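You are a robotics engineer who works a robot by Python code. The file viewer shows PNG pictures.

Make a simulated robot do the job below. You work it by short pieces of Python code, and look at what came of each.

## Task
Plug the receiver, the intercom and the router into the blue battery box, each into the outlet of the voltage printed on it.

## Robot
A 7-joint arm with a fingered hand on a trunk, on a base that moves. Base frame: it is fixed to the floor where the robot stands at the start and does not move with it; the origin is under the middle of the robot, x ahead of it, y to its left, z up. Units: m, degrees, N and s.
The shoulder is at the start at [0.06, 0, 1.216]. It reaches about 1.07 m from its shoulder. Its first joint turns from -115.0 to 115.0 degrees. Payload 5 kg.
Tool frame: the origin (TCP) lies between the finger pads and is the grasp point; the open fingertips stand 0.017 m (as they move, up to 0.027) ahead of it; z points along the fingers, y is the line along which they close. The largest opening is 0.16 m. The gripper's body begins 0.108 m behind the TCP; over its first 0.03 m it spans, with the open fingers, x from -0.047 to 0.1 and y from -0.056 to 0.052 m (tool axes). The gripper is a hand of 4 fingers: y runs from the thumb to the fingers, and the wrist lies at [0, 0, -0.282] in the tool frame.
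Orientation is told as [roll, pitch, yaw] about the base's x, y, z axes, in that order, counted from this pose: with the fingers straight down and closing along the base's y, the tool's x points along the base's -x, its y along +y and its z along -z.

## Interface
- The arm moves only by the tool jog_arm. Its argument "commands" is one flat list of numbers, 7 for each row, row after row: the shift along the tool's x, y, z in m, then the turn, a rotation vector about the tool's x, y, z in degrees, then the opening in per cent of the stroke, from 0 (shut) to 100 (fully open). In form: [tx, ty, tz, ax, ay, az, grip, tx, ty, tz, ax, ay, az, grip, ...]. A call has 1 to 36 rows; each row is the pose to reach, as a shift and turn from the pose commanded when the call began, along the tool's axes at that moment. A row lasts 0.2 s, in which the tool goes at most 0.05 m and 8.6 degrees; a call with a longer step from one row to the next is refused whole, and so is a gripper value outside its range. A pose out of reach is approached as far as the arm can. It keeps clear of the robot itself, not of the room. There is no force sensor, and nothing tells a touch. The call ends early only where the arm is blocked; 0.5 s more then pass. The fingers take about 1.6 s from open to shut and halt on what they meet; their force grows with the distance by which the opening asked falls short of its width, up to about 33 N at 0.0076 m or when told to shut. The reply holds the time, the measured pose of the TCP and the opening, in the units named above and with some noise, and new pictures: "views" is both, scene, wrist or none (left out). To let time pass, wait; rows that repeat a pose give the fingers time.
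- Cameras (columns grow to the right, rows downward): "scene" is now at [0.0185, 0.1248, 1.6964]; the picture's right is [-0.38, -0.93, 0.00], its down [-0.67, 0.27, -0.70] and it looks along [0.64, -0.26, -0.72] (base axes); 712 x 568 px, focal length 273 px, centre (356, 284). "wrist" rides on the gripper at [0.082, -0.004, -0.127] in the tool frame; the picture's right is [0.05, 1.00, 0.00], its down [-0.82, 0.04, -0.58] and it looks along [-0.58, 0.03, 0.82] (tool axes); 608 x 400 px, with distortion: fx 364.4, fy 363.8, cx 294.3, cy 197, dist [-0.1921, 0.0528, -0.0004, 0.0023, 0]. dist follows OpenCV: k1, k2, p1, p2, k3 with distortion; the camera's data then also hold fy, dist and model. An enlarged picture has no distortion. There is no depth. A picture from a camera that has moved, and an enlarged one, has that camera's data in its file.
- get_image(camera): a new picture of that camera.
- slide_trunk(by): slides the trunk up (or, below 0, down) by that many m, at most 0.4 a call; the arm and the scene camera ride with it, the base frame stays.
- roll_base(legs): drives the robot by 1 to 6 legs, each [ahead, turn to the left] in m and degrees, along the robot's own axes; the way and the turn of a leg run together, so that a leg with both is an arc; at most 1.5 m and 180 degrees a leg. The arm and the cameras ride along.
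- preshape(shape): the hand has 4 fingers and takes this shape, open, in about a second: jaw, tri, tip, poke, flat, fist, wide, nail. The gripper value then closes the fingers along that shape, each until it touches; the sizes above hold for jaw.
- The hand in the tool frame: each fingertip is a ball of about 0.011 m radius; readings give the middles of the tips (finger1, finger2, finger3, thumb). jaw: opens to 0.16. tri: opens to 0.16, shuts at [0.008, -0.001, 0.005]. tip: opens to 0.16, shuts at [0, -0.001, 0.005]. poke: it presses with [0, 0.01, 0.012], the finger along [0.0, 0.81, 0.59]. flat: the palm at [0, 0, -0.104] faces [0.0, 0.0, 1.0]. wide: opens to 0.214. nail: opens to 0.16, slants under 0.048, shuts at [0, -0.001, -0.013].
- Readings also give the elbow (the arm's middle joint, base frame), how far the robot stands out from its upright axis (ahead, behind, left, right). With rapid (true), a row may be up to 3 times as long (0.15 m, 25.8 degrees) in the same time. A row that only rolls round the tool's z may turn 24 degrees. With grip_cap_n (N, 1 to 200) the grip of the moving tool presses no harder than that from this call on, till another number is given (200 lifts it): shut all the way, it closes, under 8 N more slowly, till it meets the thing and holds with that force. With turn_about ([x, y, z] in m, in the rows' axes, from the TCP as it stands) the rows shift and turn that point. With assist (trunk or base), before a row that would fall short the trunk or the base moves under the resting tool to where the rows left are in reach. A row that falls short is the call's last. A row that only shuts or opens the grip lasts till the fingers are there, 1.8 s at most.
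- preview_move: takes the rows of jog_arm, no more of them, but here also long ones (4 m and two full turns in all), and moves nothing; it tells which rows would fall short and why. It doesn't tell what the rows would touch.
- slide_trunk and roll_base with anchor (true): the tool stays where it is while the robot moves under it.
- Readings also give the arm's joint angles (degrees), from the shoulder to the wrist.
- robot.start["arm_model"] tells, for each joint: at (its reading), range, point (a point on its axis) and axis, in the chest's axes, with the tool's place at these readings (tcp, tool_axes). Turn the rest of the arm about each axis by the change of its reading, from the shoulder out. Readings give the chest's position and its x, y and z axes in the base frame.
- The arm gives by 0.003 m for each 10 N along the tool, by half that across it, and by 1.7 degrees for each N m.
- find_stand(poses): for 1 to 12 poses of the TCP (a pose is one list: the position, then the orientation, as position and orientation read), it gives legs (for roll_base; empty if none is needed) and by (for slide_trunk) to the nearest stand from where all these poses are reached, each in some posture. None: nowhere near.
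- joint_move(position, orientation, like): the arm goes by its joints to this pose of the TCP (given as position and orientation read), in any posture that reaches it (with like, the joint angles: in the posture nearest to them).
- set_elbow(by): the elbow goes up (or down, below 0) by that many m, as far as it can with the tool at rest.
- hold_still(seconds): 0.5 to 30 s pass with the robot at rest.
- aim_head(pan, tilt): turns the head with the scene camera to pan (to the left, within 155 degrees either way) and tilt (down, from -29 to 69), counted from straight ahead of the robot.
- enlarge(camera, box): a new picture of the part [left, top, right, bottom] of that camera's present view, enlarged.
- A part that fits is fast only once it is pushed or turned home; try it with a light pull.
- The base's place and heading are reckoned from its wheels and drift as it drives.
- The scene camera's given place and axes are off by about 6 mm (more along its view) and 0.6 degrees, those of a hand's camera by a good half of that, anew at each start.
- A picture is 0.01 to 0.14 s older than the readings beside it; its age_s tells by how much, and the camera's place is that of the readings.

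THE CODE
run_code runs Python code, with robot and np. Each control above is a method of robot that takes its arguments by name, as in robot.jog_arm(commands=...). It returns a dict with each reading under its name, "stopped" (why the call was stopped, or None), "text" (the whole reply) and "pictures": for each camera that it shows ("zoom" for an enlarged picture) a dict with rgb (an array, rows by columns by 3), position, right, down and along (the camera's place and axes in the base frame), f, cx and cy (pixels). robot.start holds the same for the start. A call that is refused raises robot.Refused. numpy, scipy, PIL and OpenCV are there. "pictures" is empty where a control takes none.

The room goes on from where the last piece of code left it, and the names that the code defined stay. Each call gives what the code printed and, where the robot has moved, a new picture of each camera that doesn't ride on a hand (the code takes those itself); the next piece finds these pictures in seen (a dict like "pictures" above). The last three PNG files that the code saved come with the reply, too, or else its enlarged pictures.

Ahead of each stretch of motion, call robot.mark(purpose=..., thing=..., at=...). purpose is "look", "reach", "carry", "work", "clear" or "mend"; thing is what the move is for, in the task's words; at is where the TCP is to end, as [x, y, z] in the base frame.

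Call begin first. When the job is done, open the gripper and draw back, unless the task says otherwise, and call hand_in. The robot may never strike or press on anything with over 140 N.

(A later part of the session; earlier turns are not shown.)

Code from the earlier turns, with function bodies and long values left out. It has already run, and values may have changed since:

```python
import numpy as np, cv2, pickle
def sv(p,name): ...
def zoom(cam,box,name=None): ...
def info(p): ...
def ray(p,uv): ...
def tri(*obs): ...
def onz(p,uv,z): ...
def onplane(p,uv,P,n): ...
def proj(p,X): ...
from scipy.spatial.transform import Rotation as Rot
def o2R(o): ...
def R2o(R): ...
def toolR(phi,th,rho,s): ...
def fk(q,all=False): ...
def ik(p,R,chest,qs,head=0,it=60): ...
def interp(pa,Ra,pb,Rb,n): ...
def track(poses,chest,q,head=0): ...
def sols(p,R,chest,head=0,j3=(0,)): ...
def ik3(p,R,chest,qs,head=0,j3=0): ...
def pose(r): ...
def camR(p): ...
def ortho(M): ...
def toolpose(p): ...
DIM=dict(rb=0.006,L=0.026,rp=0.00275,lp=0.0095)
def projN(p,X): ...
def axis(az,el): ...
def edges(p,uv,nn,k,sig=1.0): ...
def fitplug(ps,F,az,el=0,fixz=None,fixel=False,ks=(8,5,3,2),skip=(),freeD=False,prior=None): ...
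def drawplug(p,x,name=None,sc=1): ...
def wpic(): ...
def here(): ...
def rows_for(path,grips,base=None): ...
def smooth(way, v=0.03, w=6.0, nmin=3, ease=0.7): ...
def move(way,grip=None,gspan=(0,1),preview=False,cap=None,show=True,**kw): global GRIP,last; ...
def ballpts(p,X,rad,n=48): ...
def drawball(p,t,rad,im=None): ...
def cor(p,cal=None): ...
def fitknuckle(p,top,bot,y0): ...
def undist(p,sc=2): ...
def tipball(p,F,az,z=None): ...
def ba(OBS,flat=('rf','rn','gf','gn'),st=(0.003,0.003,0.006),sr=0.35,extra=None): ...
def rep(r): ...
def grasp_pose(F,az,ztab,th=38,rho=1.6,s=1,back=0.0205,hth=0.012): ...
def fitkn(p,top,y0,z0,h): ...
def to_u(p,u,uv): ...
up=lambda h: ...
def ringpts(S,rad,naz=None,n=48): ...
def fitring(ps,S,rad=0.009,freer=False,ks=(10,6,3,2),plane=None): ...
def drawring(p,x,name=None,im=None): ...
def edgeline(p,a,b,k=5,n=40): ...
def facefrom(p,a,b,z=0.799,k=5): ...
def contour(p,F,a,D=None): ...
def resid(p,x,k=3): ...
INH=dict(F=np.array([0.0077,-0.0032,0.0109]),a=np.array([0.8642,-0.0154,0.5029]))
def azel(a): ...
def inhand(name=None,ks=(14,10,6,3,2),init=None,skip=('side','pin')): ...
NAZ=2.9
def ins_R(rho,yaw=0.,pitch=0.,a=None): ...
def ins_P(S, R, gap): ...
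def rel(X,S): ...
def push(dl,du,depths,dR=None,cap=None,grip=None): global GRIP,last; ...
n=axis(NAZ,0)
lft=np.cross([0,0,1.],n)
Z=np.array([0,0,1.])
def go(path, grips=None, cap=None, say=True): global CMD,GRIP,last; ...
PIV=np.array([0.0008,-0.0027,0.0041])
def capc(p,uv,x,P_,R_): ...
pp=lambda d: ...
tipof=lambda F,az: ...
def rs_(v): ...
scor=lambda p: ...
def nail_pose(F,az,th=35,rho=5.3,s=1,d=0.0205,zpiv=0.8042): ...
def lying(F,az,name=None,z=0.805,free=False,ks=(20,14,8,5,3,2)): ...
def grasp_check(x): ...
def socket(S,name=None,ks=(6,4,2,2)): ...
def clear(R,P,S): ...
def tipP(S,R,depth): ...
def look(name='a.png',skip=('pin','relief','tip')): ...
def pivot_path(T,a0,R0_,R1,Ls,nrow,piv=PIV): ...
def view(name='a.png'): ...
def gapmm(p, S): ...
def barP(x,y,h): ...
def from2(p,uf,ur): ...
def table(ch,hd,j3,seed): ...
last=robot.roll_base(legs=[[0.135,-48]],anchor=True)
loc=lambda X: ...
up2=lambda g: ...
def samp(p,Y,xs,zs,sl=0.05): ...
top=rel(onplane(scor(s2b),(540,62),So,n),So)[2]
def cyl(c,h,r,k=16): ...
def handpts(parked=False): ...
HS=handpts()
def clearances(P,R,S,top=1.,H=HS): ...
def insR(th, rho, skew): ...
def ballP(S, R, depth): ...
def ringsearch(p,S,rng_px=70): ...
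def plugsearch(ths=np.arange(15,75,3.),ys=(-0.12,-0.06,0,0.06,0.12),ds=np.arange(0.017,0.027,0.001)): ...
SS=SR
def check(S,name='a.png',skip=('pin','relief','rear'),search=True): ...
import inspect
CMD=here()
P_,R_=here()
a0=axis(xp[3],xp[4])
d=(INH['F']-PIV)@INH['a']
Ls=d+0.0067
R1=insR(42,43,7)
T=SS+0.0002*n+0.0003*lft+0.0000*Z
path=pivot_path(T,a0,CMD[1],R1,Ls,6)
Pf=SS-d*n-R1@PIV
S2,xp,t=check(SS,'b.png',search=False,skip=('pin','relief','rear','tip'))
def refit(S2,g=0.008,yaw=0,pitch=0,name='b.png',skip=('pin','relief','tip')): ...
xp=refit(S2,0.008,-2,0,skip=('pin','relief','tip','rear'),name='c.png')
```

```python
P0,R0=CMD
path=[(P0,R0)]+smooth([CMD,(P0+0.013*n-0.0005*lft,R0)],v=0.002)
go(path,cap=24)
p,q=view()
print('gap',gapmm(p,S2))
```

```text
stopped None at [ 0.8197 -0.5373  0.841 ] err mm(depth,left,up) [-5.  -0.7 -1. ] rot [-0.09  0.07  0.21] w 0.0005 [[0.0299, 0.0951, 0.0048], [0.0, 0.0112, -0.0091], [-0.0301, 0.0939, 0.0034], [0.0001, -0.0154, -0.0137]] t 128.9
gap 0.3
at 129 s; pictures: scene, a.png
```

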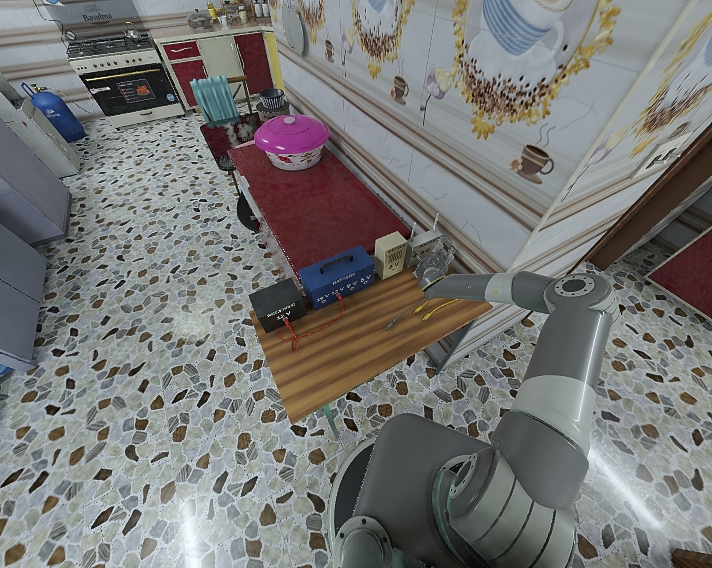

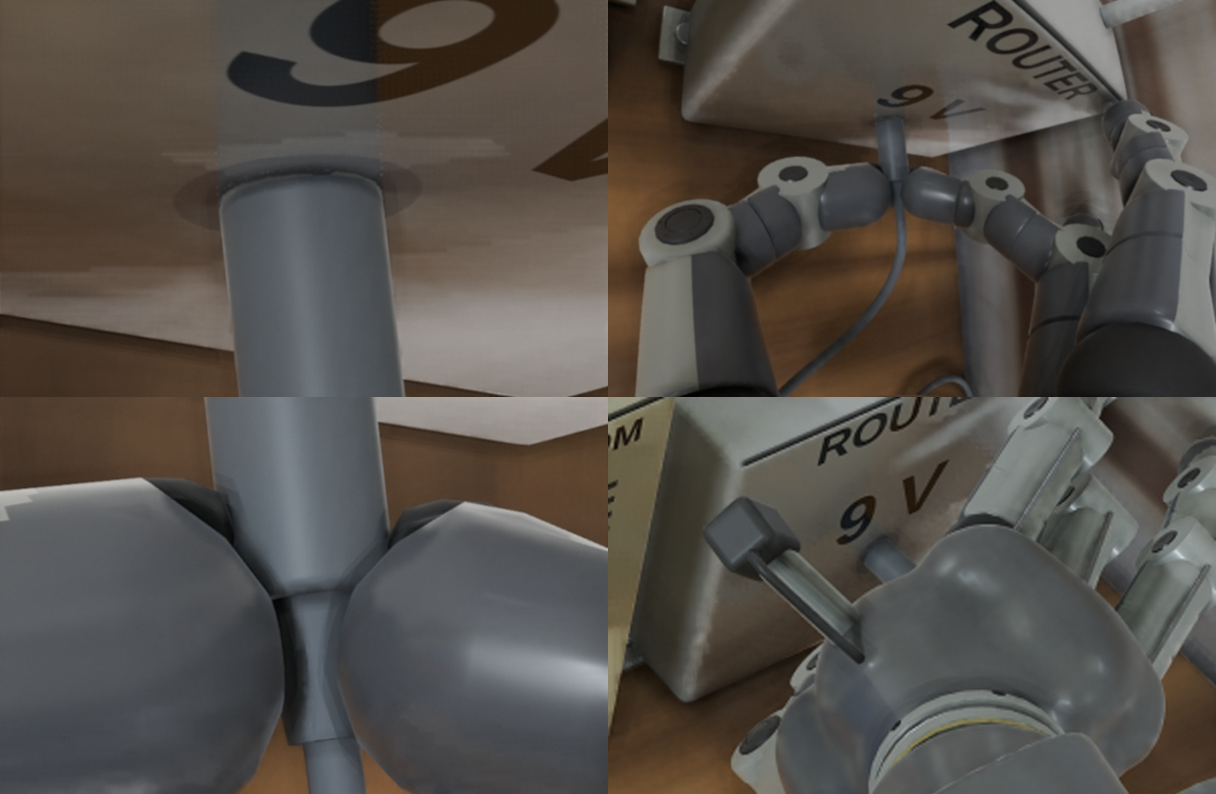

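```python
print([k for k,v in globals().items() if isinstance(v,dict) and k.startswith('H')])
for k,v in HS.items(): print(k,v.shape,v.min(0).round(3),v.max(0).round(3))
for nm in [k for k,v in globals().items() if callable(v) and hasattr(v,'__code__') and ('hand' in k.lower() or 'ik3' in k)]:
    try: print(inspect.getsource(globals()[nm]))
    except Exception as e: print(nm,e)
```

```text
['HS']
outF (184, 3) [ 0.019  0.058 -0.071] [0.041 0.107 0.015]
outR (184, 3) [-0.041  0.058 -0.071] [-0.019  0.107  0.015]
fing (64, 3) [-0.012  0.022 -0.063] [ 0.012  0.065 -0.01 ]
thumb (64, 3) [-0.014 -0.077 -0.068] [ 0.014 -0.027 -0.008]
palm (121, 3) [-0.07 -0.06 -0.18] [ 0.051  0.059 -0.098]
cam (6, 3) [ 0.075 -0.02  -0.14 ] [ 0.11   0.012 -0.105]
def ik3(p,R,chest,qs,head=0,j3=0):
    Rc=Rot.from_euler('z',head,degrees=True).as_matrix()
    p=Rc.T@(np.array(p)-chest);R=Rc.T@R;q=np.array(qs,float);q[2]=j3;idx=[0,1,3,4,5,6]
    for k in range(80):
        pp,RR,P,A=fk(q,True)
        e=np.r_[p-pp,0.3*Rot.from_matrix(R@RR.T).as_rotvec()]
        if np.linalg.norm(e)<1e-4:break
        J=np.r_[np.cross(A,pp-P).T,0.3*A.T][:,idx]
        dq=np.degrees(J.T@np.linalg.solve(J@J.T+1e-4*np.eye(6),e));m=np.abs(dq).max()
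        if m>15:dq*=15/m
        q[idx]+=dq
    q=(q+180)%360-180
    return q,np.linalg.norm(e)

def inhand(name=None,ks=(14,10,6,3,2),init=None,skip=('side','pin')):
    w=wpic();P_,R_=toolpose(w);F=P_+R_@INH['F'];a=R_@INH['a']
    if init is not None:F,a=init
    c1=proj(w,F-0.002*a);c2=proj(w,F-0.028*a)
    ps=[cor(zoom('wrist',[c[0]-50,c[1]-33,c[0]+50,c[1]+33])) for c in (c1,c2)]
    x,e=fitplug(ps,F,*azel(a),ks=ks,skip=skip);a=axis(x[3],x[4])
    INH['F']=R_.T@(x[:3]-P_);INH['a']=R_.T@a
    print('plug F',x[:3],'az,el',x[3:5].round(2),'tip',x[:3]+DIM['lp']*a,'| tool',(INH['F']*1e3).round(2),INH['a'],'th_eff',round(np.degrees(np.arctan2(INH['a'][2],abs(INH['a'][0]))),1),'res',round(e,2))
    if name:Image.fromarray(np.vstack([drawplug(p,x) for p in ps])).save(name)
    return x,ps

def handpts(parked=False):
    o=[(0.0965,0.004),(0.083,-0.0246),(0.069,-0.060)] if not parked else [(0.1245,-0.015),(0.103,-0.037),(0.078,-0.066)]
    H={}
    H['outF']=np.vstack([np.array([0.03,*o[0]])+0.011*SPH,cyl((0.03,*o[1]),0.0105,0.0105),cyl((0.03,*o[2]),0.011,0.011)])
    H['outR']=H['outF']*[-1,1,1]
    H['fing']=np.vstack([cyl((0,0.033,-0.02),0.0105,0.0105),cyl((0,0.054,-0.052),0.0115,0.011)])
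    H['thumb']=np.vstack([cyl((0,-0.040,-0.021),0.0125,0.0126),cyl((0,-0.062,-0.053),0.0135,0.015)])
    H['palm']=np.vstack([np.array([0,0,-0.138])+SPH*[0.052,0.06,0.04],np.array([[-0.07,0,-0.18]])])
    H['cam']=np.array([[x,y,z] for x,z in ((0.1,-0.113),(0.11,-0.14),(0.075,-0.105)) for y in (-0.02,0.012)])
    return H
at 129 s; pictures: none, as the robot has not moved
```

```python
HP=handpts(True);P_,R_=here();G=P_+R_@PIV;print(rel(G,SS)*1e3)
print('now',clearances(P_,R_,SS,top),clearances(P_,R_,SS,top,HP))
for th,rho,sk in [(42,43,7),(42,43,12),(36,45,10),(36,46,12),(42,46,10),(30,46,12),(34,47,10)]:
    R=insR(th,rho,sk);Pp=G-0.002*n-R@PIV
    print(th,rho,sk,clearances(Pp,R,SS,top),clearances(Pp,R,SS,top,HP))
print('-z dir',rel(-R_[:,2],np.zeros(3)))
# wall check from the hand camera
w=wpic();c=proj(w,P_+R_@[-0.03,0.095,0.004]);print(c)
sv(w,'a.png')
c=proj(scor(seen['scene']),P_+R_@[-0.03,0.095,0.004]);s=zoom('scene',[c[0]-30,c[1]-30,c[0]+30,c[1]+20],'b.png')
```

```text
[-20.8802  -0.8685  -1.0516]
now {'table': 6.0, 'right': 95.8, 'face': 0.4, 'over': -0.4} {'table': 6.0, 'right': 105.4, 'face': 16.2, 'over': -16.2}
42 43 7 {'table': 6.1, 'right': 95.8, 'face': 2.7, 'over': -2.7} {'table': 6.1, 'right': 105.3, 'face': 18.0, 'over': -18.0}
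42 43 12 {'table': 4.3, 'right': 93.3, 'face': 11.4, 'over': -11.4} {'table': 4.3, 'right': 101.8, 'face': 14.4, 'over': -14.4}
36 45 10 {'table': 5.8, 'right': 90.6, 'face': 6.1, 'over': -6.0} {'table': 5.8, 'right': 97.9, 'face': 14.0, 'over': -8.6}
36 46 12 {'table': 3.9, 'right': 88.6, 'face': 9.7, 'over': -8.1} {'table': 3.9, 'right': 95.0, 'face': 12.6, 'over': -8.1}
42 46 10 {'table': 1.0, 'right': 91.7, 'face': 8.8, 'over': -7.9} {'table': 1.0, 'right': 99.2, 'face': 15.9, 'over': -15.9}
30 46 12 {'table': 7.1, 'right': 86.3, 'face': 8.3, 'over': 7.5} {'table': 7.1, 'right': 92.1, 'face': 9.8, 'over': 7.5}
34 47 10 {'table': 4.3, 'right': 88.0, 'face': 5.6, 'over': -3.4} {'table': 4.3, 'right': 94.0, 'face': 13.4, 'over': -3.4}
-z dir [-0.6655  0.5648  0.488 ]
[478.813  236.1246]
at 129 s; pictures: a.png, b.png
```

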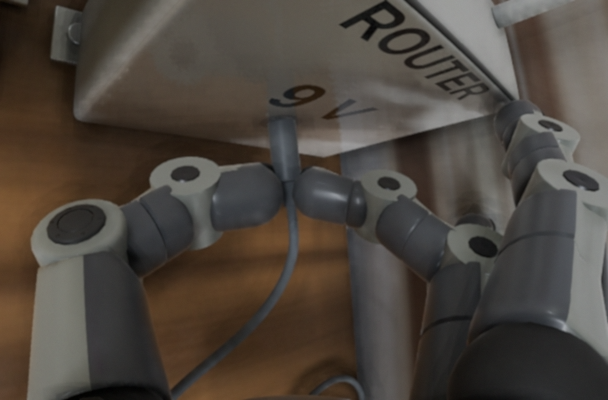

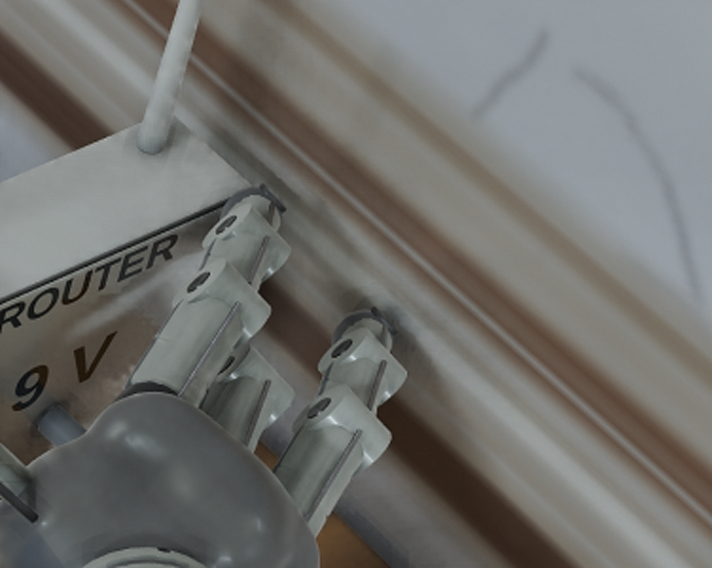

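```python
robot.mark(purpose='work',thing='light pull on the grey plug in the router',at=[0.815,-0.536,0.842])
Gc=CMD[0]+CMD[1]@PIV;R1=insR(36,45,10)
G1=Gc-0.0056*n+0.0003*lft
rv=Rot.from_matrix(R1@CMD[1].T).as_rotvec();path=[]
for t_,u in ((0.45,0.15),(0.85,0.55),(1,1)):
    R=Rot.from_rotvec(rv*u).as_matrix()@CMD[1];path.append((Gc+(G1-Gc)*t_-R@PIV,R))
go(path,cap=10)
path=[(G1-k*n-R1@PIV,R1) for k in (0.001,0.003,0.005)]
go(path,cap=4)
p,q=view()
print('gap',gapmm(p,S2))
```

```text
stopped None at [ 0.8198 -0.5356  0.8414] err mm(depth,left,up) [ 0.6  0.2 -0.8] rot [0.19 0.03 0.27] w 0.0006 [[0.0299, 0.0951, 0.0048], [0.0, 0.0112, -0.0091], [-0.0303, 0.0939, 0.0055], [0.0, -0.016, -0.014]] t 129.8
stopped None at [ 0.8143 -0.5364  0.8413] err mm(depth,left,up) [ 0.1 -0.3 -0.9] rot [ 0.01 -0.16  0.23] w 0.0006 [[0.0299, 0.1032, 0.0012], [0.0004, 0.009, -0.0118], [-0.03, 0.1022, -0.0003], [0.0, -0.0162, -0.0121]] t 130.9
gap 0.2
at 131 s; pictures: scene, a.png
```

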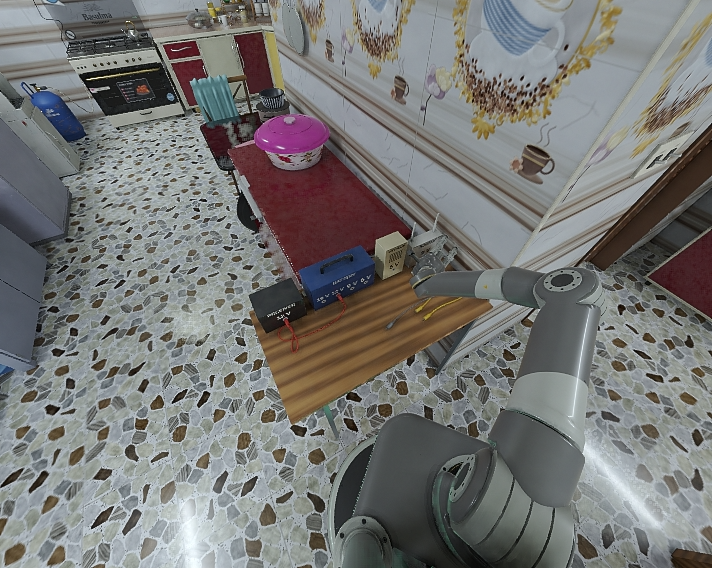

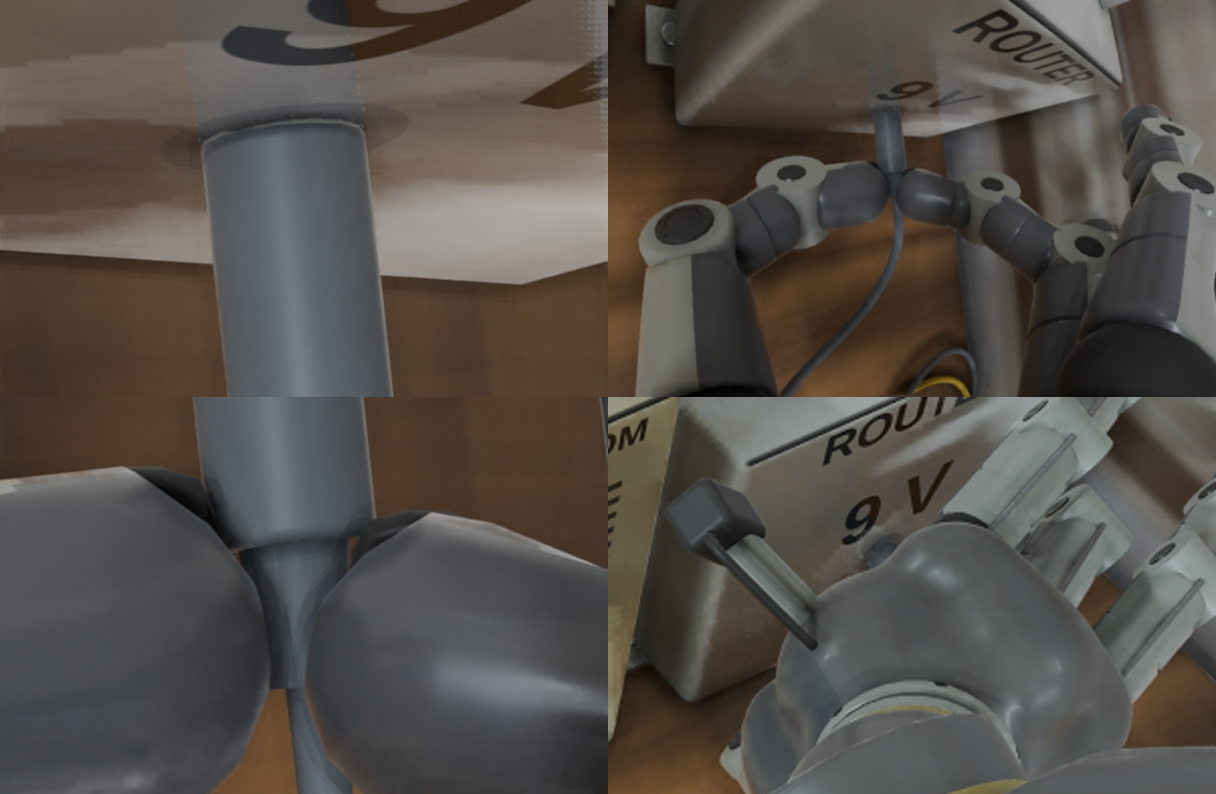

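```python
sc=scor(seen['scene']);c=proj(sc,[0.63,-0.33,0.805]);s=zoom('scene',[c[0]-60,c[1]-48,c[0]+60,c[1]+48],'a.png')
c=proj(sc,[0.61,-0.25,0.805]);sg=scor(zoom('scene',[c[0]-20,c[1]-16,c[0]+20,c[1]+16],'b.png'))
c=proj(sc,[0.62,-0.38,0.805]);sy=scor(zoom('scene',[c[0]-20,c[1]-16,c[0]+20,c[1]+16],'c.png'))
print(last['joint angles'],last['elbow'],last['chest'] if 'chest' in last else last.keys())
```

```text
[17.0, 82.3, 48.6, 92.2, 35.3, -62.6, -5.1] [0.3465, -0.4387, 1.2374] dict_keys(['stopped', 'text', 't', 'position', 'orientation', 'grip_width', 'shape', 'fingertips', 'joint angles', 'elbow', "joints allow a turn about the tool's z of", 'trunk travel left (down, up)', 'robot x, y, heading', 'stands out', 'chest position', 'chest axes', 'head pan, tilt', 'pictures'])
at 131 s; pictures: a.png, b.png, c.png
```

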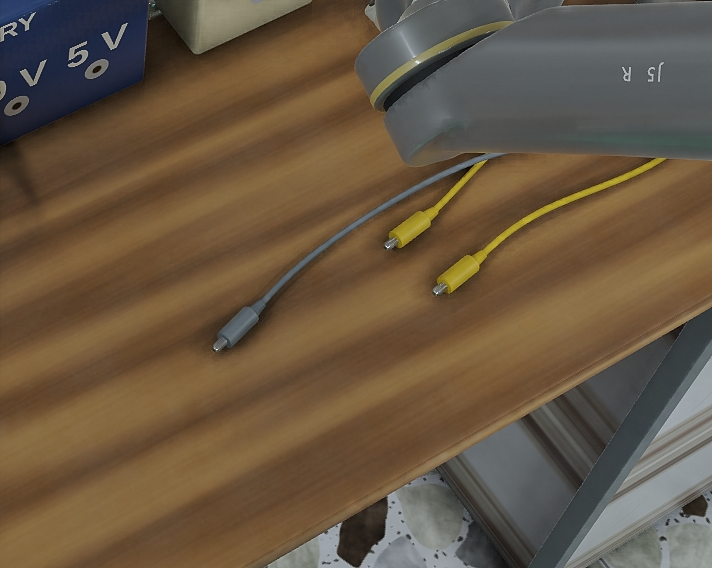

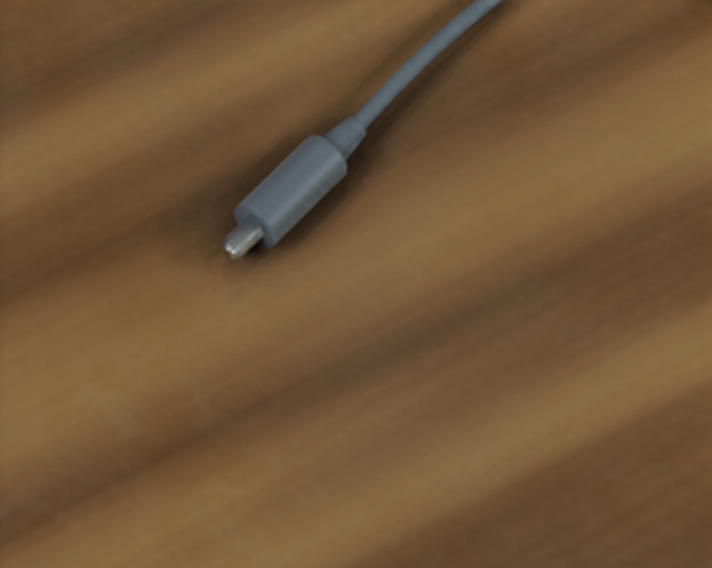

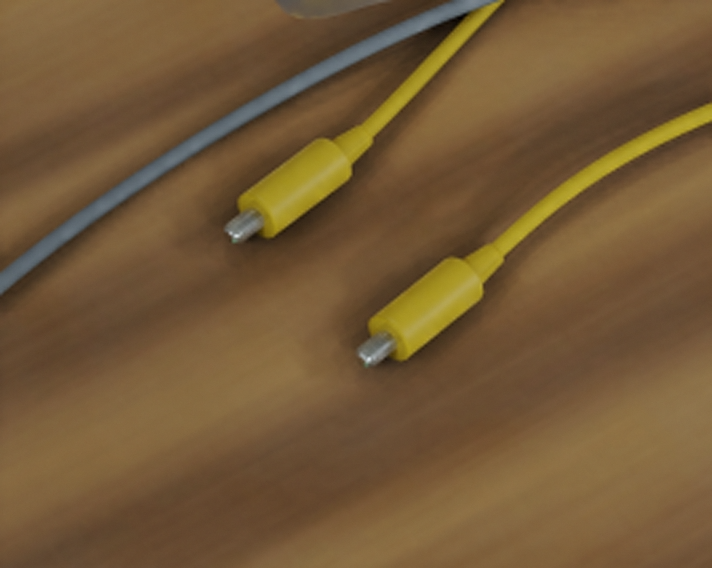

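```python
F,az=from2(sg,(254,227),(328,154));print(F,az)
x,e=fitplug([sg],F,az,fixz=0.805,fixel=True,ks=(8,5,3,2),skip=('pin',));print(x);drawplug(sg,x,'a.png');xg=x
for uf,ur in (((256,217),(335,157)),((389,339),(466,276))):
    F,az=from2(sy,uf,ur);x,e=fitplug([sy],F,az,fixz=0.805,fixel=True,ks=(8,5,3,2),skip=('pin',));print(x)
Pg,Rg=nail_pose(xg[:3],xg[3],th=33,rho=5)
P0,R0=CMD
w1=(P0-0.03*R0[:,2],R0)
w2=(P0-0.06*R0[:,2]+np.array([-0.03,0.05,0.02]),Rot.from_rotvec(Rot.from_matrix(Rg@R0.T).as_rotvec()*0.12).as_matrix()@R0)
w3=(Pg+np.array([0.035,-0.05,0.085]),Rot.from_rotvec(Rot.from_matrix(Rg@R0.T).as_rotvec()*0.8).as_matrix()@R0)
w4=(Pg+0.016*Z,Rg)
path=smooth([CMD,w1,w2,w3,w4],v=0.03,w=6)
print(len(path));print(robot.preview_move(commands=rows_for(path,[14]*len(path),CMD))['text'])
for p_,R in path[::2]:print(p_,clearances(p_,R,SS,top+0.2,HP))
```

```text
[ 0.6326 -0.2368  0.805 ] 109.27041306341339
[  0.6326  -0.2364   0.805  108.9593   0.       0.006    0.0259   0.0027
   0.0095]
[  0.6456  -0.3692   0.805  101.6971   0.       0.006    0.0259   0.0027
   0.0095]
[  0.6047  -0.3777   0.805  102.4195   0.       0.006    0.0259   0.0027
   0.0095]
24
every row is in reach
fingertips at the last pose, as now bent (base frame): [[0.728, -0.202, 0.847], [0.65, -0.263, 0.833], [0.746, -0.25, 0.815], [0.627, -0.271, 0.831]]
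[ 0.8077 -0.53    0.8476] {'table': 12.3, 'right': 90.5, 'face': 18.3, 'over': -18.3}
[ 0.7878 -0.508   0.8636] {'table': 29.1, 'right': 69.7, 'face': 39.8, 'over': -39.8}
[ 0.76   -0.4693  0.8862] {'table': 54.6, 'right': 36.6, 'face': 59.1, 'over': -59.1}
[ 0.7398 -0.4353  0.8922] {'table': 63.2, 'right': 8.4, 'face': 58.8, 'over': -58.8}
[ 0.7255 -0.4076  0.8923] {'table': 67.0, 'right': -16.9, 'face': 48.8, 'over': -48.8}
[ 0.7143 -0.3833  0.8924] {'table': 71.6, 'right': -45.2, 'face': 36.7, 'over': -36.7}
[ 0.7048 -0.3616  0.8924] {'table': 76.1, 'right': -78.0, 'face': 26.0, 'over': -26.0}
[ 0.6952 -0.3406  0.8924] {'table': 80.4, 'right': -87.9, 'face': 20.9, 'over': -20.9}
[ 0.6839 -0.3189  0.8924] {'table': 84.1, 'right': -88.4, 'face': 23.4, 'over': -23.4}
[ 0.6704 -0.2965  0.8863] {'table': 80.9, 'right': -99.2, 'face': 27.9, 'over': -27.9}
[ 0.6565 -0.2766  0.8568] {'table': 53.3, 'right': -114.8, 'face': 36.2, 'over': -36.2}
[ 0.6458 -0.2622  0.831 ] {'table': 28.5, 'right': -129.0, 'face': 44.6, 'over': -44.6}
at 131 s; pictures: scene, a.png
```

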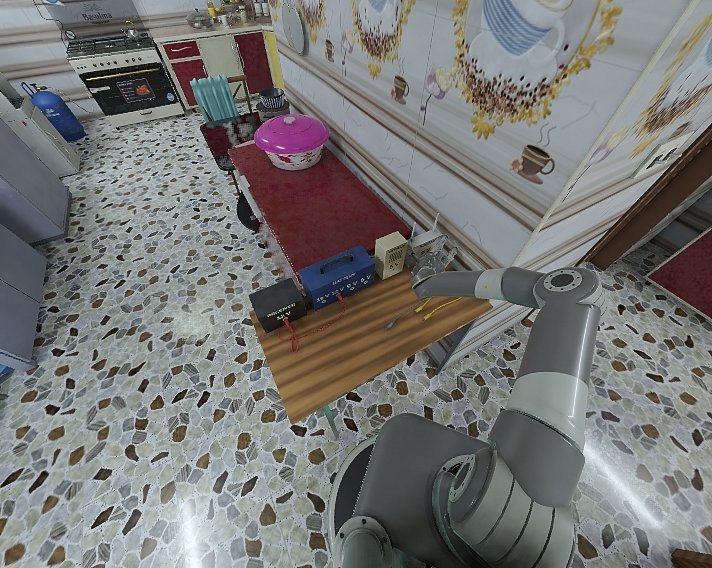

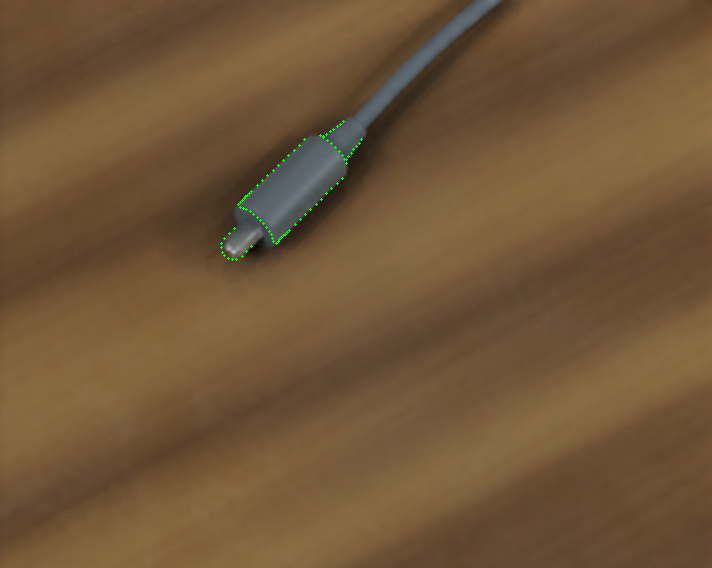

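```python
robot.mark(purpose='clear',thing='grey plug in the router',at=list(map(float,w1[0])))
path=[CMD]+smooth([CMD,w1],v=0.012)
go(path,[13]*len(path),cap=10)
w=wpic();c=proj(w,SS-0.01*n);p=zoom('wrist',[c[0]-50,c[1]-33,c[0]+50,c[1]+33],'b.png');print('gap',gapmm(p,S2))
robot.mark(purpose='reach',thing='free grey plug of the router cable',at=list(map(float,Pg)))
path=smooth([CMD,w2,w3,w4],v=0.03,w=6)
go(path,[14]*len(path))
print(last['joint angles'])
x=lying(xg[:3],xg[3],'a.png');sv(wpic(),'c.png')
print(clearances(Pg,Rg,SS,1,HP))
```

```text
stopped None at [ 0.7941 -0.5186  0.8582] err mm(depth,left,up) [-1.8 -0.9  1.1] rot [ 0.04 -0.2   0.1 ] w 0.0209 [[0.0293, 0.1241, -0.0142], [0.0006, 0.0212, -0.0117], [-0.0302, 0.1257, -0.0151], [-0.0004, -0.0235, -0.014]] t 133.0
gap -0.1
stopped None at [ 0.6411 -0.2586  0.8246] err mm(depth,left,up) [-1.4 -0.8  1.1] rot [ 0.05 -0.11  0.03] w 0.0223 [[0.0293, 0.1241, -0.0142], [0.0003, 0.0217, -0.0121], [-0.0302, 0.1257, -0.0151], [0.0001, -0.024, -0.014]] t 138.1
[3.3, 64.8, 28.6, 87.1, -20.7, 65.6, -69.0]
lying [  0.6327  -0.2349   0.805  108.6127] free z [ 0.6327 -0.2349  0.8049]
{'table': 4.5, 'right': -134.0, 'face': 47.6, 'over': -47.6}
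at 138 s; pictures: scene, b.png, a.png, c.png
```

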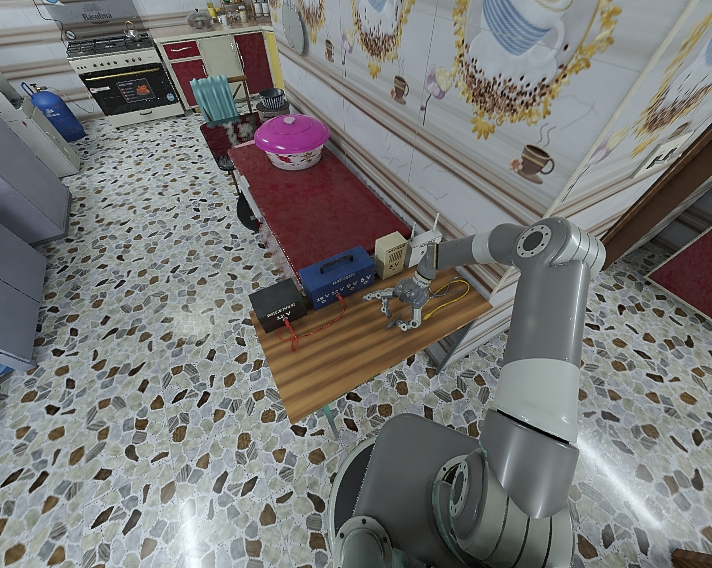

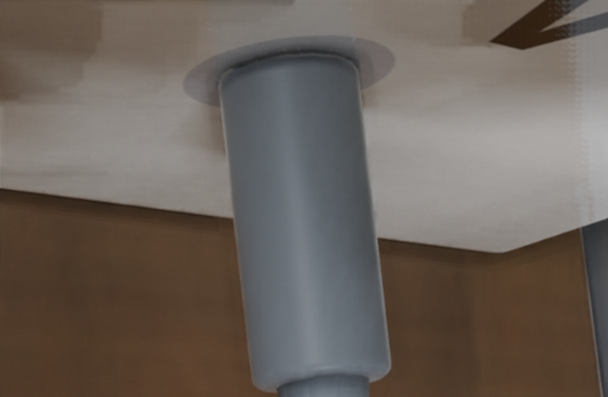

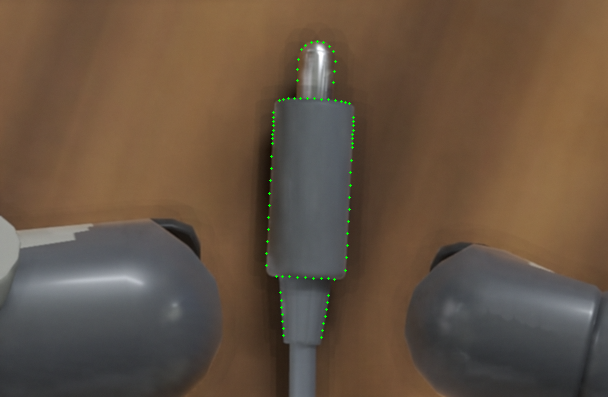

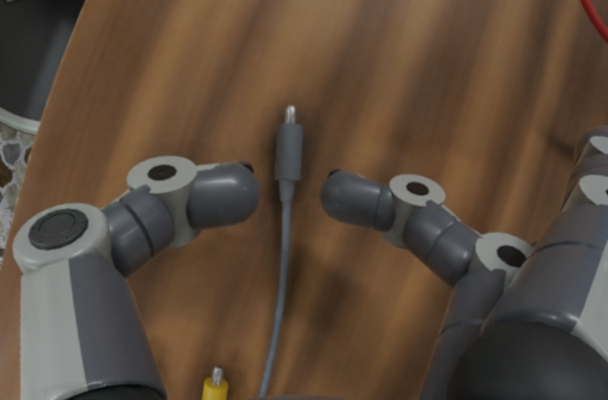

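```python
Pg,Rg=nail_pose(x[:3],x[3],th=33,rho=5)
CMD=here()
go(smooth([CMD,(Pg,Rg)],v=0.004))
x=grasp_check(x)
```

```text
stopped None at [ 0.6427 -0.2558  0.807 ] err mm(depth,left,up) [ 0.2  0.5 -0.4] rot [ 0.16  0.04 -0.12] w 0.0223 [[0.0293, 0.1241, -0.0142], [0.0003, 0.0217, -0.0121], [-0.0302, 0.1257, -0.0151], [0.0001, -0.024, -0.014]] t 139.4
lying [  0.6334  -0.2335   0.805  108.6063] free z [ 0.6334 -0.2335  0.8052]
d mm 21.2 left 0.7 pivot z 0.8038
at 139 s; pictures: scene, b.png
```

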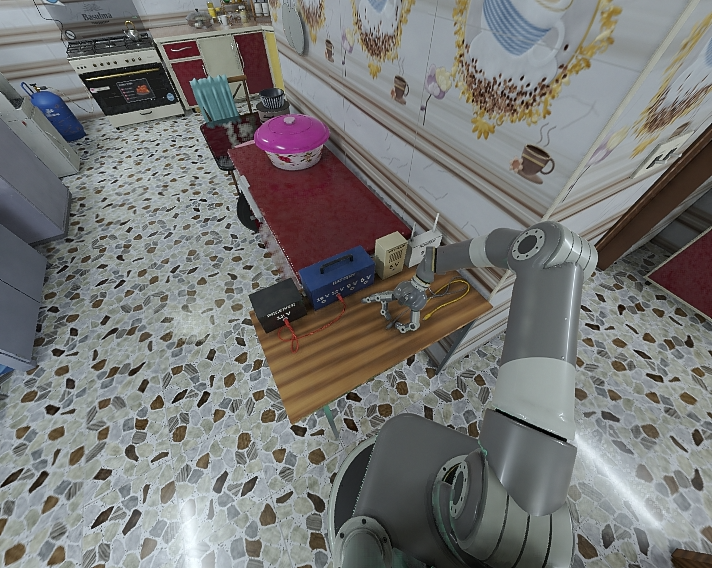

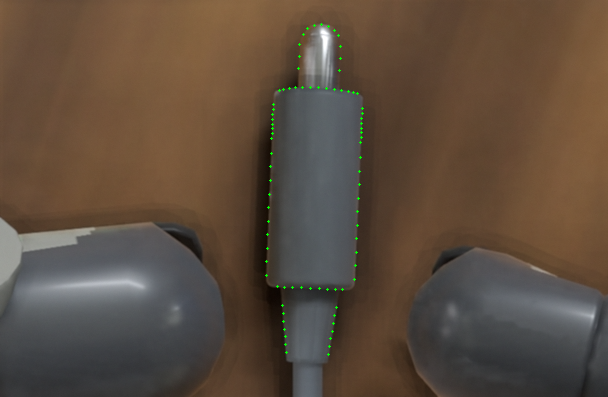

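```python
go([CMD],[0],cap=5)
robot.mark(purpose='carry',thing='grey plug to the 9 V outlet of the battery box',at=[0.79,-0.187,0.84])
P0,R0=CMD
go([(P0+k*Z,R0) for k in (0.005,0.013,0.021,0.029)])
a=axis(x[3],0);INH.update(F=PIV+0.021*(R0.T@a),a=R0.T@a)
plugsearch(ths=np.arange(15,66,3.))
xp,ps=inhand('a.png',skip=('pin','relief'),ks=(10,6,3,2));sv(wpic(),'b.png')
sc=scor(seen['scene']);c=proj(sc,[0.70,-0.40,0.805]);s=zoom('scene',[c[0]-70,c[1]-56,c[0]+70,c[1]+56],'c.png')
```

```text
stopped None at [ 0.6431 -0.2563  0.8083] err mm(depth,left,up) [0.6 0.  0.9] rot [ 0.1  -0.46 -0.08] w 0.0018 [[0.0303, 0.1119, -0.0056], [-0.0001, 0.0102, -0.0109], [-0.0297, 0.1174, -0.0084], [0.0, -0.0159, -0.0131]] t 141.1
stopped None at [ 0.6419 -0.2559  0.8374] err mm(depth,left,up) [-0.6  0.4  0.9] rot [-0.03 -0.1  -0.13] w 0.0017 [[0.0301, 0.1002, 0.0019], [-0.0001, 0.0102, -0.0109], [-0.0306, 0.1013, 0.0017], [0.0, -0.0159, -0.0131]] t 142.3
[(92, np.float64(48.0), 0, np.float64(0.022)), (89, np.float64(33.0), 0, np.float64(0.021)), (89, np.float64(36.0), 0, np.float64(0.021)), (87, np.float64(45.0), 0, np.float64(0.022)), (86, np.float64(30.0), 0, np.float64(0.021))]
plug F [ 0.6323 -0.2338  0.8306] az,el [106.56 -16.18] tip [ 0.6297 -0.2251  0.828 ] | tool [16.64 -2.68 18.56] [0.6531 0.0074 0.7572] th_eff 49.2 res 0.0
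at 142 s; pictures: scene, a.png, b.png, c.png
```

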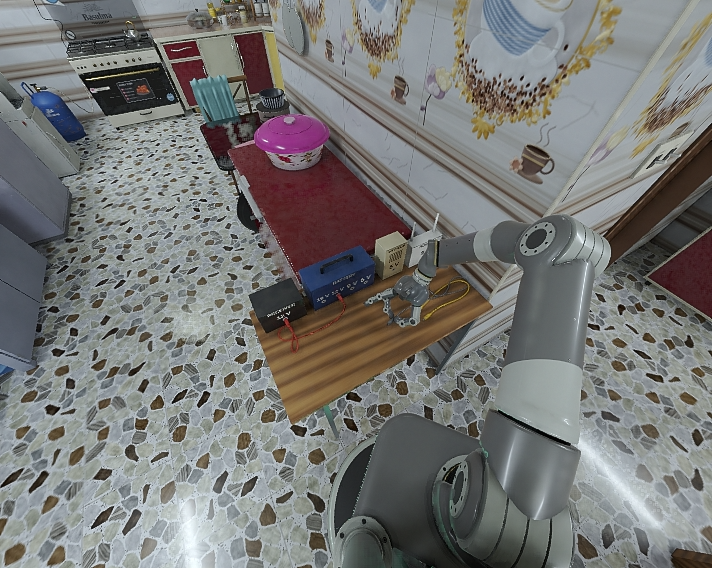

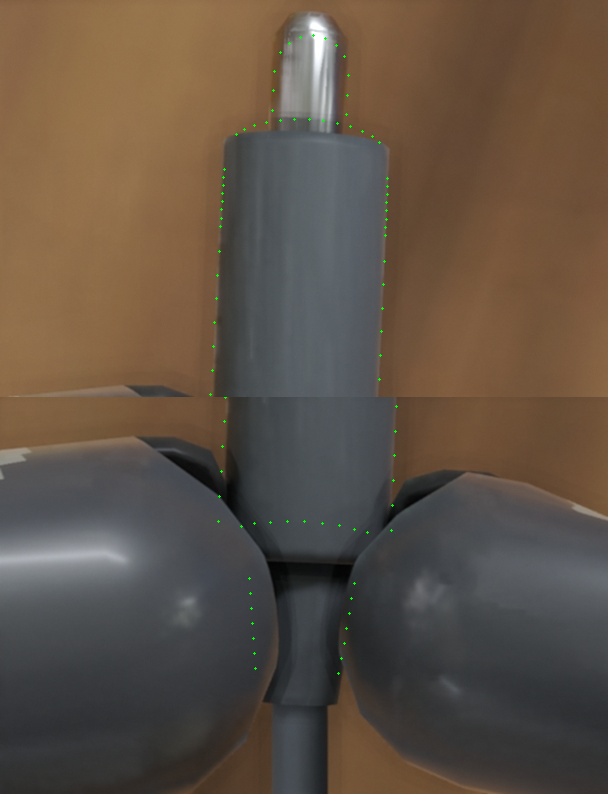

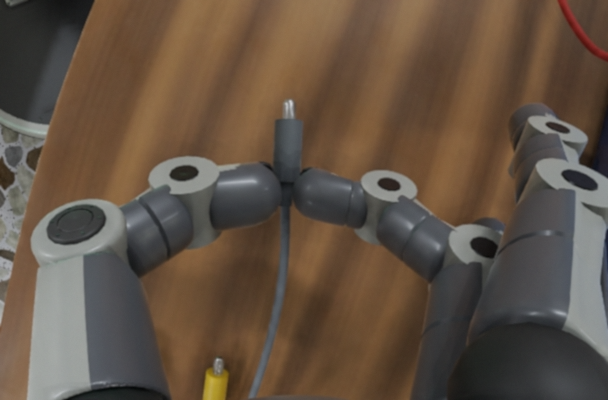

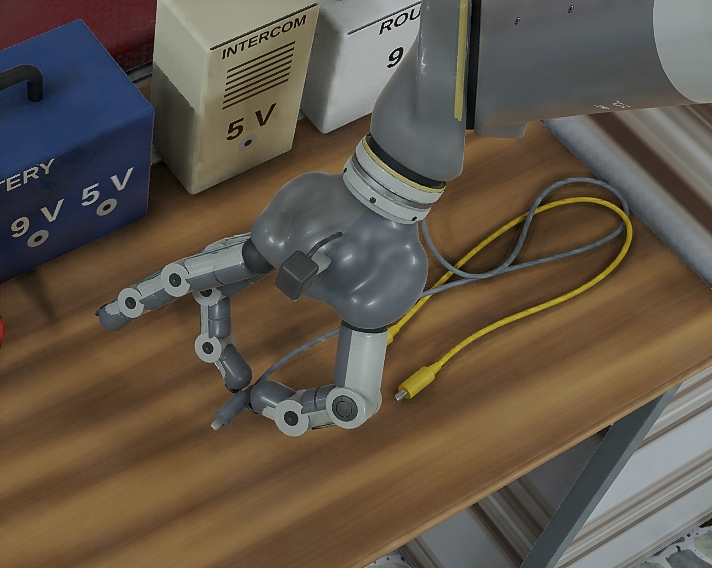

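```python
a=np.array([np.cos(np.radians(33)),0,np.sin(np.radians(33))]);INH.update(F=PIV+0.021*a,a=a)
xp,ps=inhand('a.png',skip=('pin','relief'),ks=(6,3,2))
c=proj(sc,[0.68,-0.53,0.805]);s=scor(zoom('scene',[c[0]-28,c[1]-22,c[0]+28,c[1]+22],'b.png'))
c=proj(sc,[0.827,-0.186,0.838]);s9=scor(zoom('scene',[c[0]-40,c[1]-32,c[0]+40,c[1]+32],'c.png'))
```

```text
plug F [ 0.6319 -0.2334  0.8321] az,el [108.52  -0.8 ] tip [ 0.6289 -0.2244  0.832 ] | tool [17.86 -2.73 17.54] [ 0.8317 -0.0019  0.5553] th_eff 33.7 res 0.0
at 142 s; pictures: a.png, b.png, c.png
```

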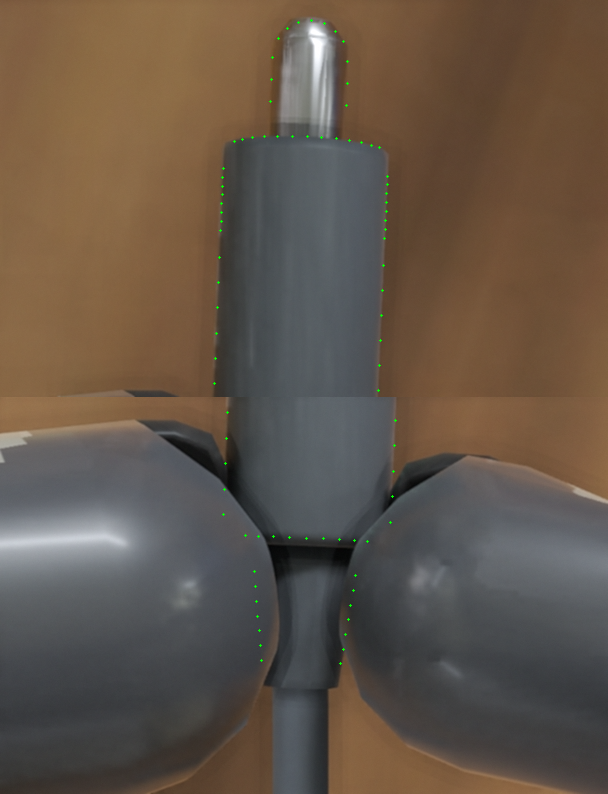

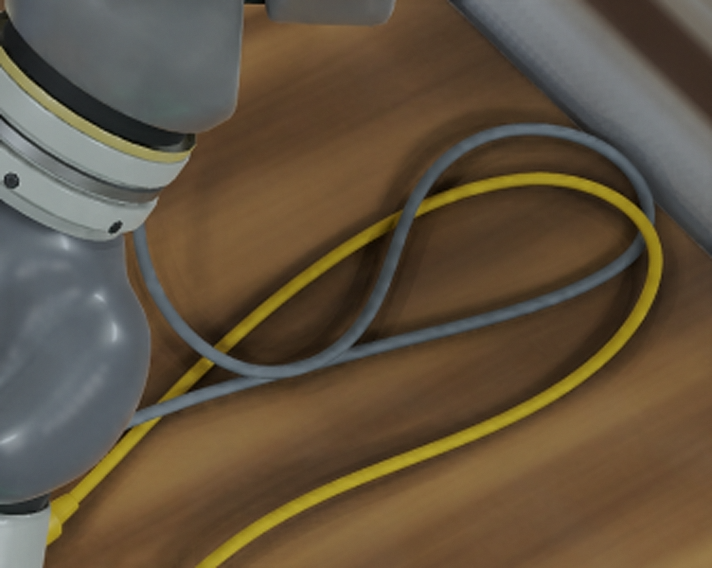

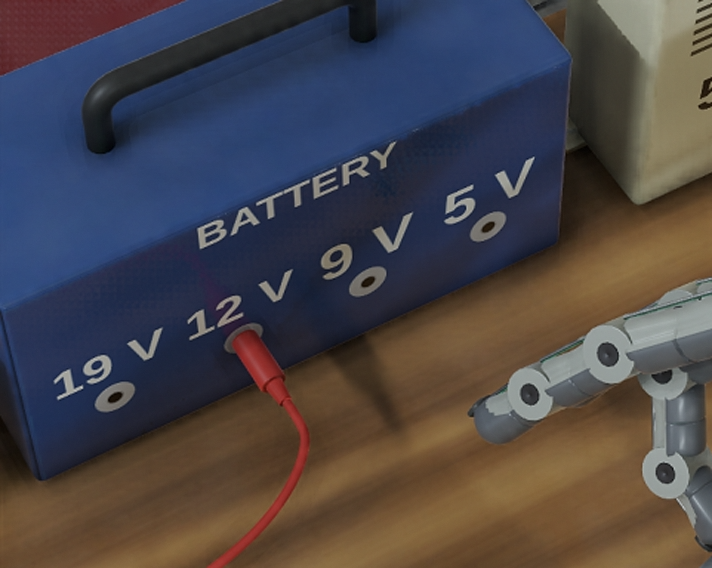

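```python
SS=np.array([0.827,-0.186,0.838]);top=0.085
print('scene est',onplane(s9,(368,281),SS,n) if True else '')
R1=ins_R(7,yaw=-7,pitch=10);P1=ballP(SS,R1,-0.010)
print(clearances(ballP(SS,R1,0.0022),R1,SS,top))
Rf=toolR(NAZ-3.5,64,7,1);print(clearances(SS-0.021*n-Rf@PIV,Rf,SS,top))
P0,R0=CMD;rv=Rot.from_matrix(R1@R0.T).as_rotvec();print(np.degrees(np.linalg.norm(rv)))
Rm=lambda u:Rot.from_rotvec(rv*u).as_matrix()@R0
way=[CMD,(np.array([0.68,-0.228,0.865]),Rm(0.45)),(P1-0.035*n+0.012*Z,Rm(0.92)),(P1,R1)]
path=smooth(way,v=0.025,w=6)
print(len(path),robot.preview_move(commands=rows_for(path,[0]*len(path),CMD))['text'])
for p_,R in path[::2]:print(p_,clearances(p_,R,SS,1))
```

```text
scene est [ 0.8273 -0.1918  0.8361]
{'table': 15.7, 'right': 105.4, 'face': 10.8, 'over': -10.8}
{'table': 12.7, 'right': 111.7, 'face': 3.2, 'over': -3.2}
113.26173118518017
21 every row is in reach
fingertips at the last pose, as now bent (base frame): [[0.796, -0.286, 0.866], [0.773, -0.197, 0.844], [0.752, -0.288, 0.825], [0.775, -0.17, 0.842]]
[ 0.6435 -0.2553  0.8385] {'table': 17.6, 'right': 214.9, 'face': 75.2, 'over': -75.2}
[ 0.6474 -0.2519  0.845 ] {'table': 25.2, 'right': 214.7, 'face': 71.8, 'over': -71.8}
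[ 0.654  -0.2466  0.853 ] {'table': 34.5, 'right': 209.6, 'face': 68.4, 'over': -68.4}
[ 0.6633 -0.2396  0.8604] {'table': 43.1, 'right': 195.9, 'face': 57.7, 'over': -57.7}
[ 0.6752 -0.2313  0.8646] {'table': 48.1, 'right': 171.3, 'face': 49.0, 'over': -49.0}
[ 0.6884 -0.2211  0.8645] {'table': 48.1, 'right': 135.4, 'face': 45.1, 'over': -45.1}
[ 0.7022 -0.2084  0.8618] {'table': 44.8, 'right': 122.5, 'face': 45.5, 'over': -45.5}
[ 0.7185 -0.1971  0.8574] {'table': 39.2, 'right': 116.8, 'face': 46.4, 'over': -46.4}
[ 0.7375 -0.19    0.8521] {'table': 32.5, 'right': 110.6, 'face': 44.7, 'over': -44.7}
[ 0.7597 -0.1873  0.8455] {'table': 24.6, 'right': 106.4, 'face': 36.9, 'over': -36.9}
[ 0.7825 -0.1865  0.8375] {'table': 15.7, 'right': 105.4, 'face': 23.0, 'over': -23.0}
at 142 s; pictures: scene
```

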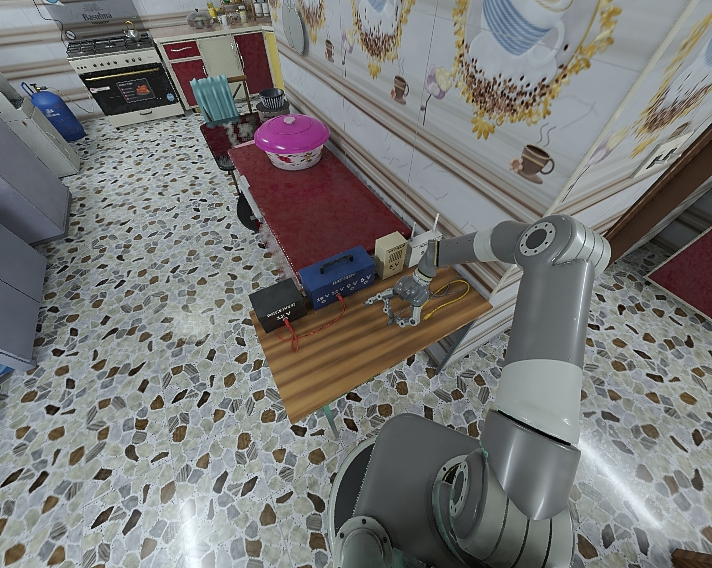

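```python
S12=onplane(s9,(243,337),SS,n);print(S12)
for u in ((278,392),(297,420),(305,450),(290,495)):print(u,onplane(s9,u,S12,lft),onz(s9,u,0.82))
SS=np.array([0.8273,-0.1913,0.838]);P1=ballP(SS,R1,-0.011)
th_=P1+HS['thumb']@R1.T;print(th_.min(0),th_.max(0), th_[th_[:,1]>-0.135].min(0))
way=[CMD,(np.array([0.68,-0.230,0.865]),Rm(0.45)),(P1-0.035*n+0.014*Z,Rm(0.92)),(P1,R1)]
path=smooth(way,v=0.025,w=6)
go(path,cap=12);print(last['joint angles'])
S2,xp,t=check(SS,'a.png')
```

```text
[ 0.8242 -0.1312  0.8367]
(278, 392) [ 0.7919 -0.1328  0.8369] [ 0.8024 -0.1368  0.82  ]
(297, 420) [ 0.7747 -0.1337  0.8386] [ 0.7859 -0.138   0.82  ]
(305, 450) [ 0.7689 -0.134   0.8234] [ 0.7709 -0.1348  0.82  ]
(290, 495) [ 0.7884 -0.133   0.7588] [ 0.7537 -0.12    0.82  ]
[ 0.7315 -0.1617  0.8301] [ 0.7889 -0.1075  0.888 ] [ 0.7315 -0.1348  0.848 ]
stopped None at [ 0.7818 -0.1925  0.8371] err mm(depth,left,up) [-0.1 -0.6 -0.4] rot [-0.11  0.45  0.15] w 0.001 [[0.03, 0.0967, 0.0038], [-0.0001, 0.0102, -0.0109], [-0.0294, 0.0954, 0.0041], [0.0, -0.0159, -0.0131]] t 146.9
[13.9, 84.9, 61.9, 118.5, 48.3, -67.2, 14.8]
socket [ 0.8267 -0.1892  0.8388] res 0.29
[(102, np.float64(24.72829505266072), np.float64(-0.0018567353468701203), np.float64(0.022)), (102, np.float64(27.72829505266072), np.float64(-0.0018567353468701203), np.float64(0.022)), (102, np.float64(30.72829505266072), np.float64(-0.0018567353468701203), np.float64(0.022)), (101, np.float64(27.72829505266072), np.float64(-0.06185673534687012), np.float64(0.022)), (101, np.float64(30.72829505266072), np.float64(-0.06185673534687012), np.float64(0.022))]
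plug F [ 0.8067 -0.1904  0.8395] az,el [-0.85 15.2 ] tip [ 0.8158 -0.1905  0.842 ] | tool [19.92 -4.   14.78] [ 0.8843 -0.041   0.465 ] th_eff 27.7 res 0.0
tip rel mm (depth,left,up) [-10.9   -0.58   2.45] yaw -3.75 pitch 15.2
at 147 s; pictures: scene, a.png
```

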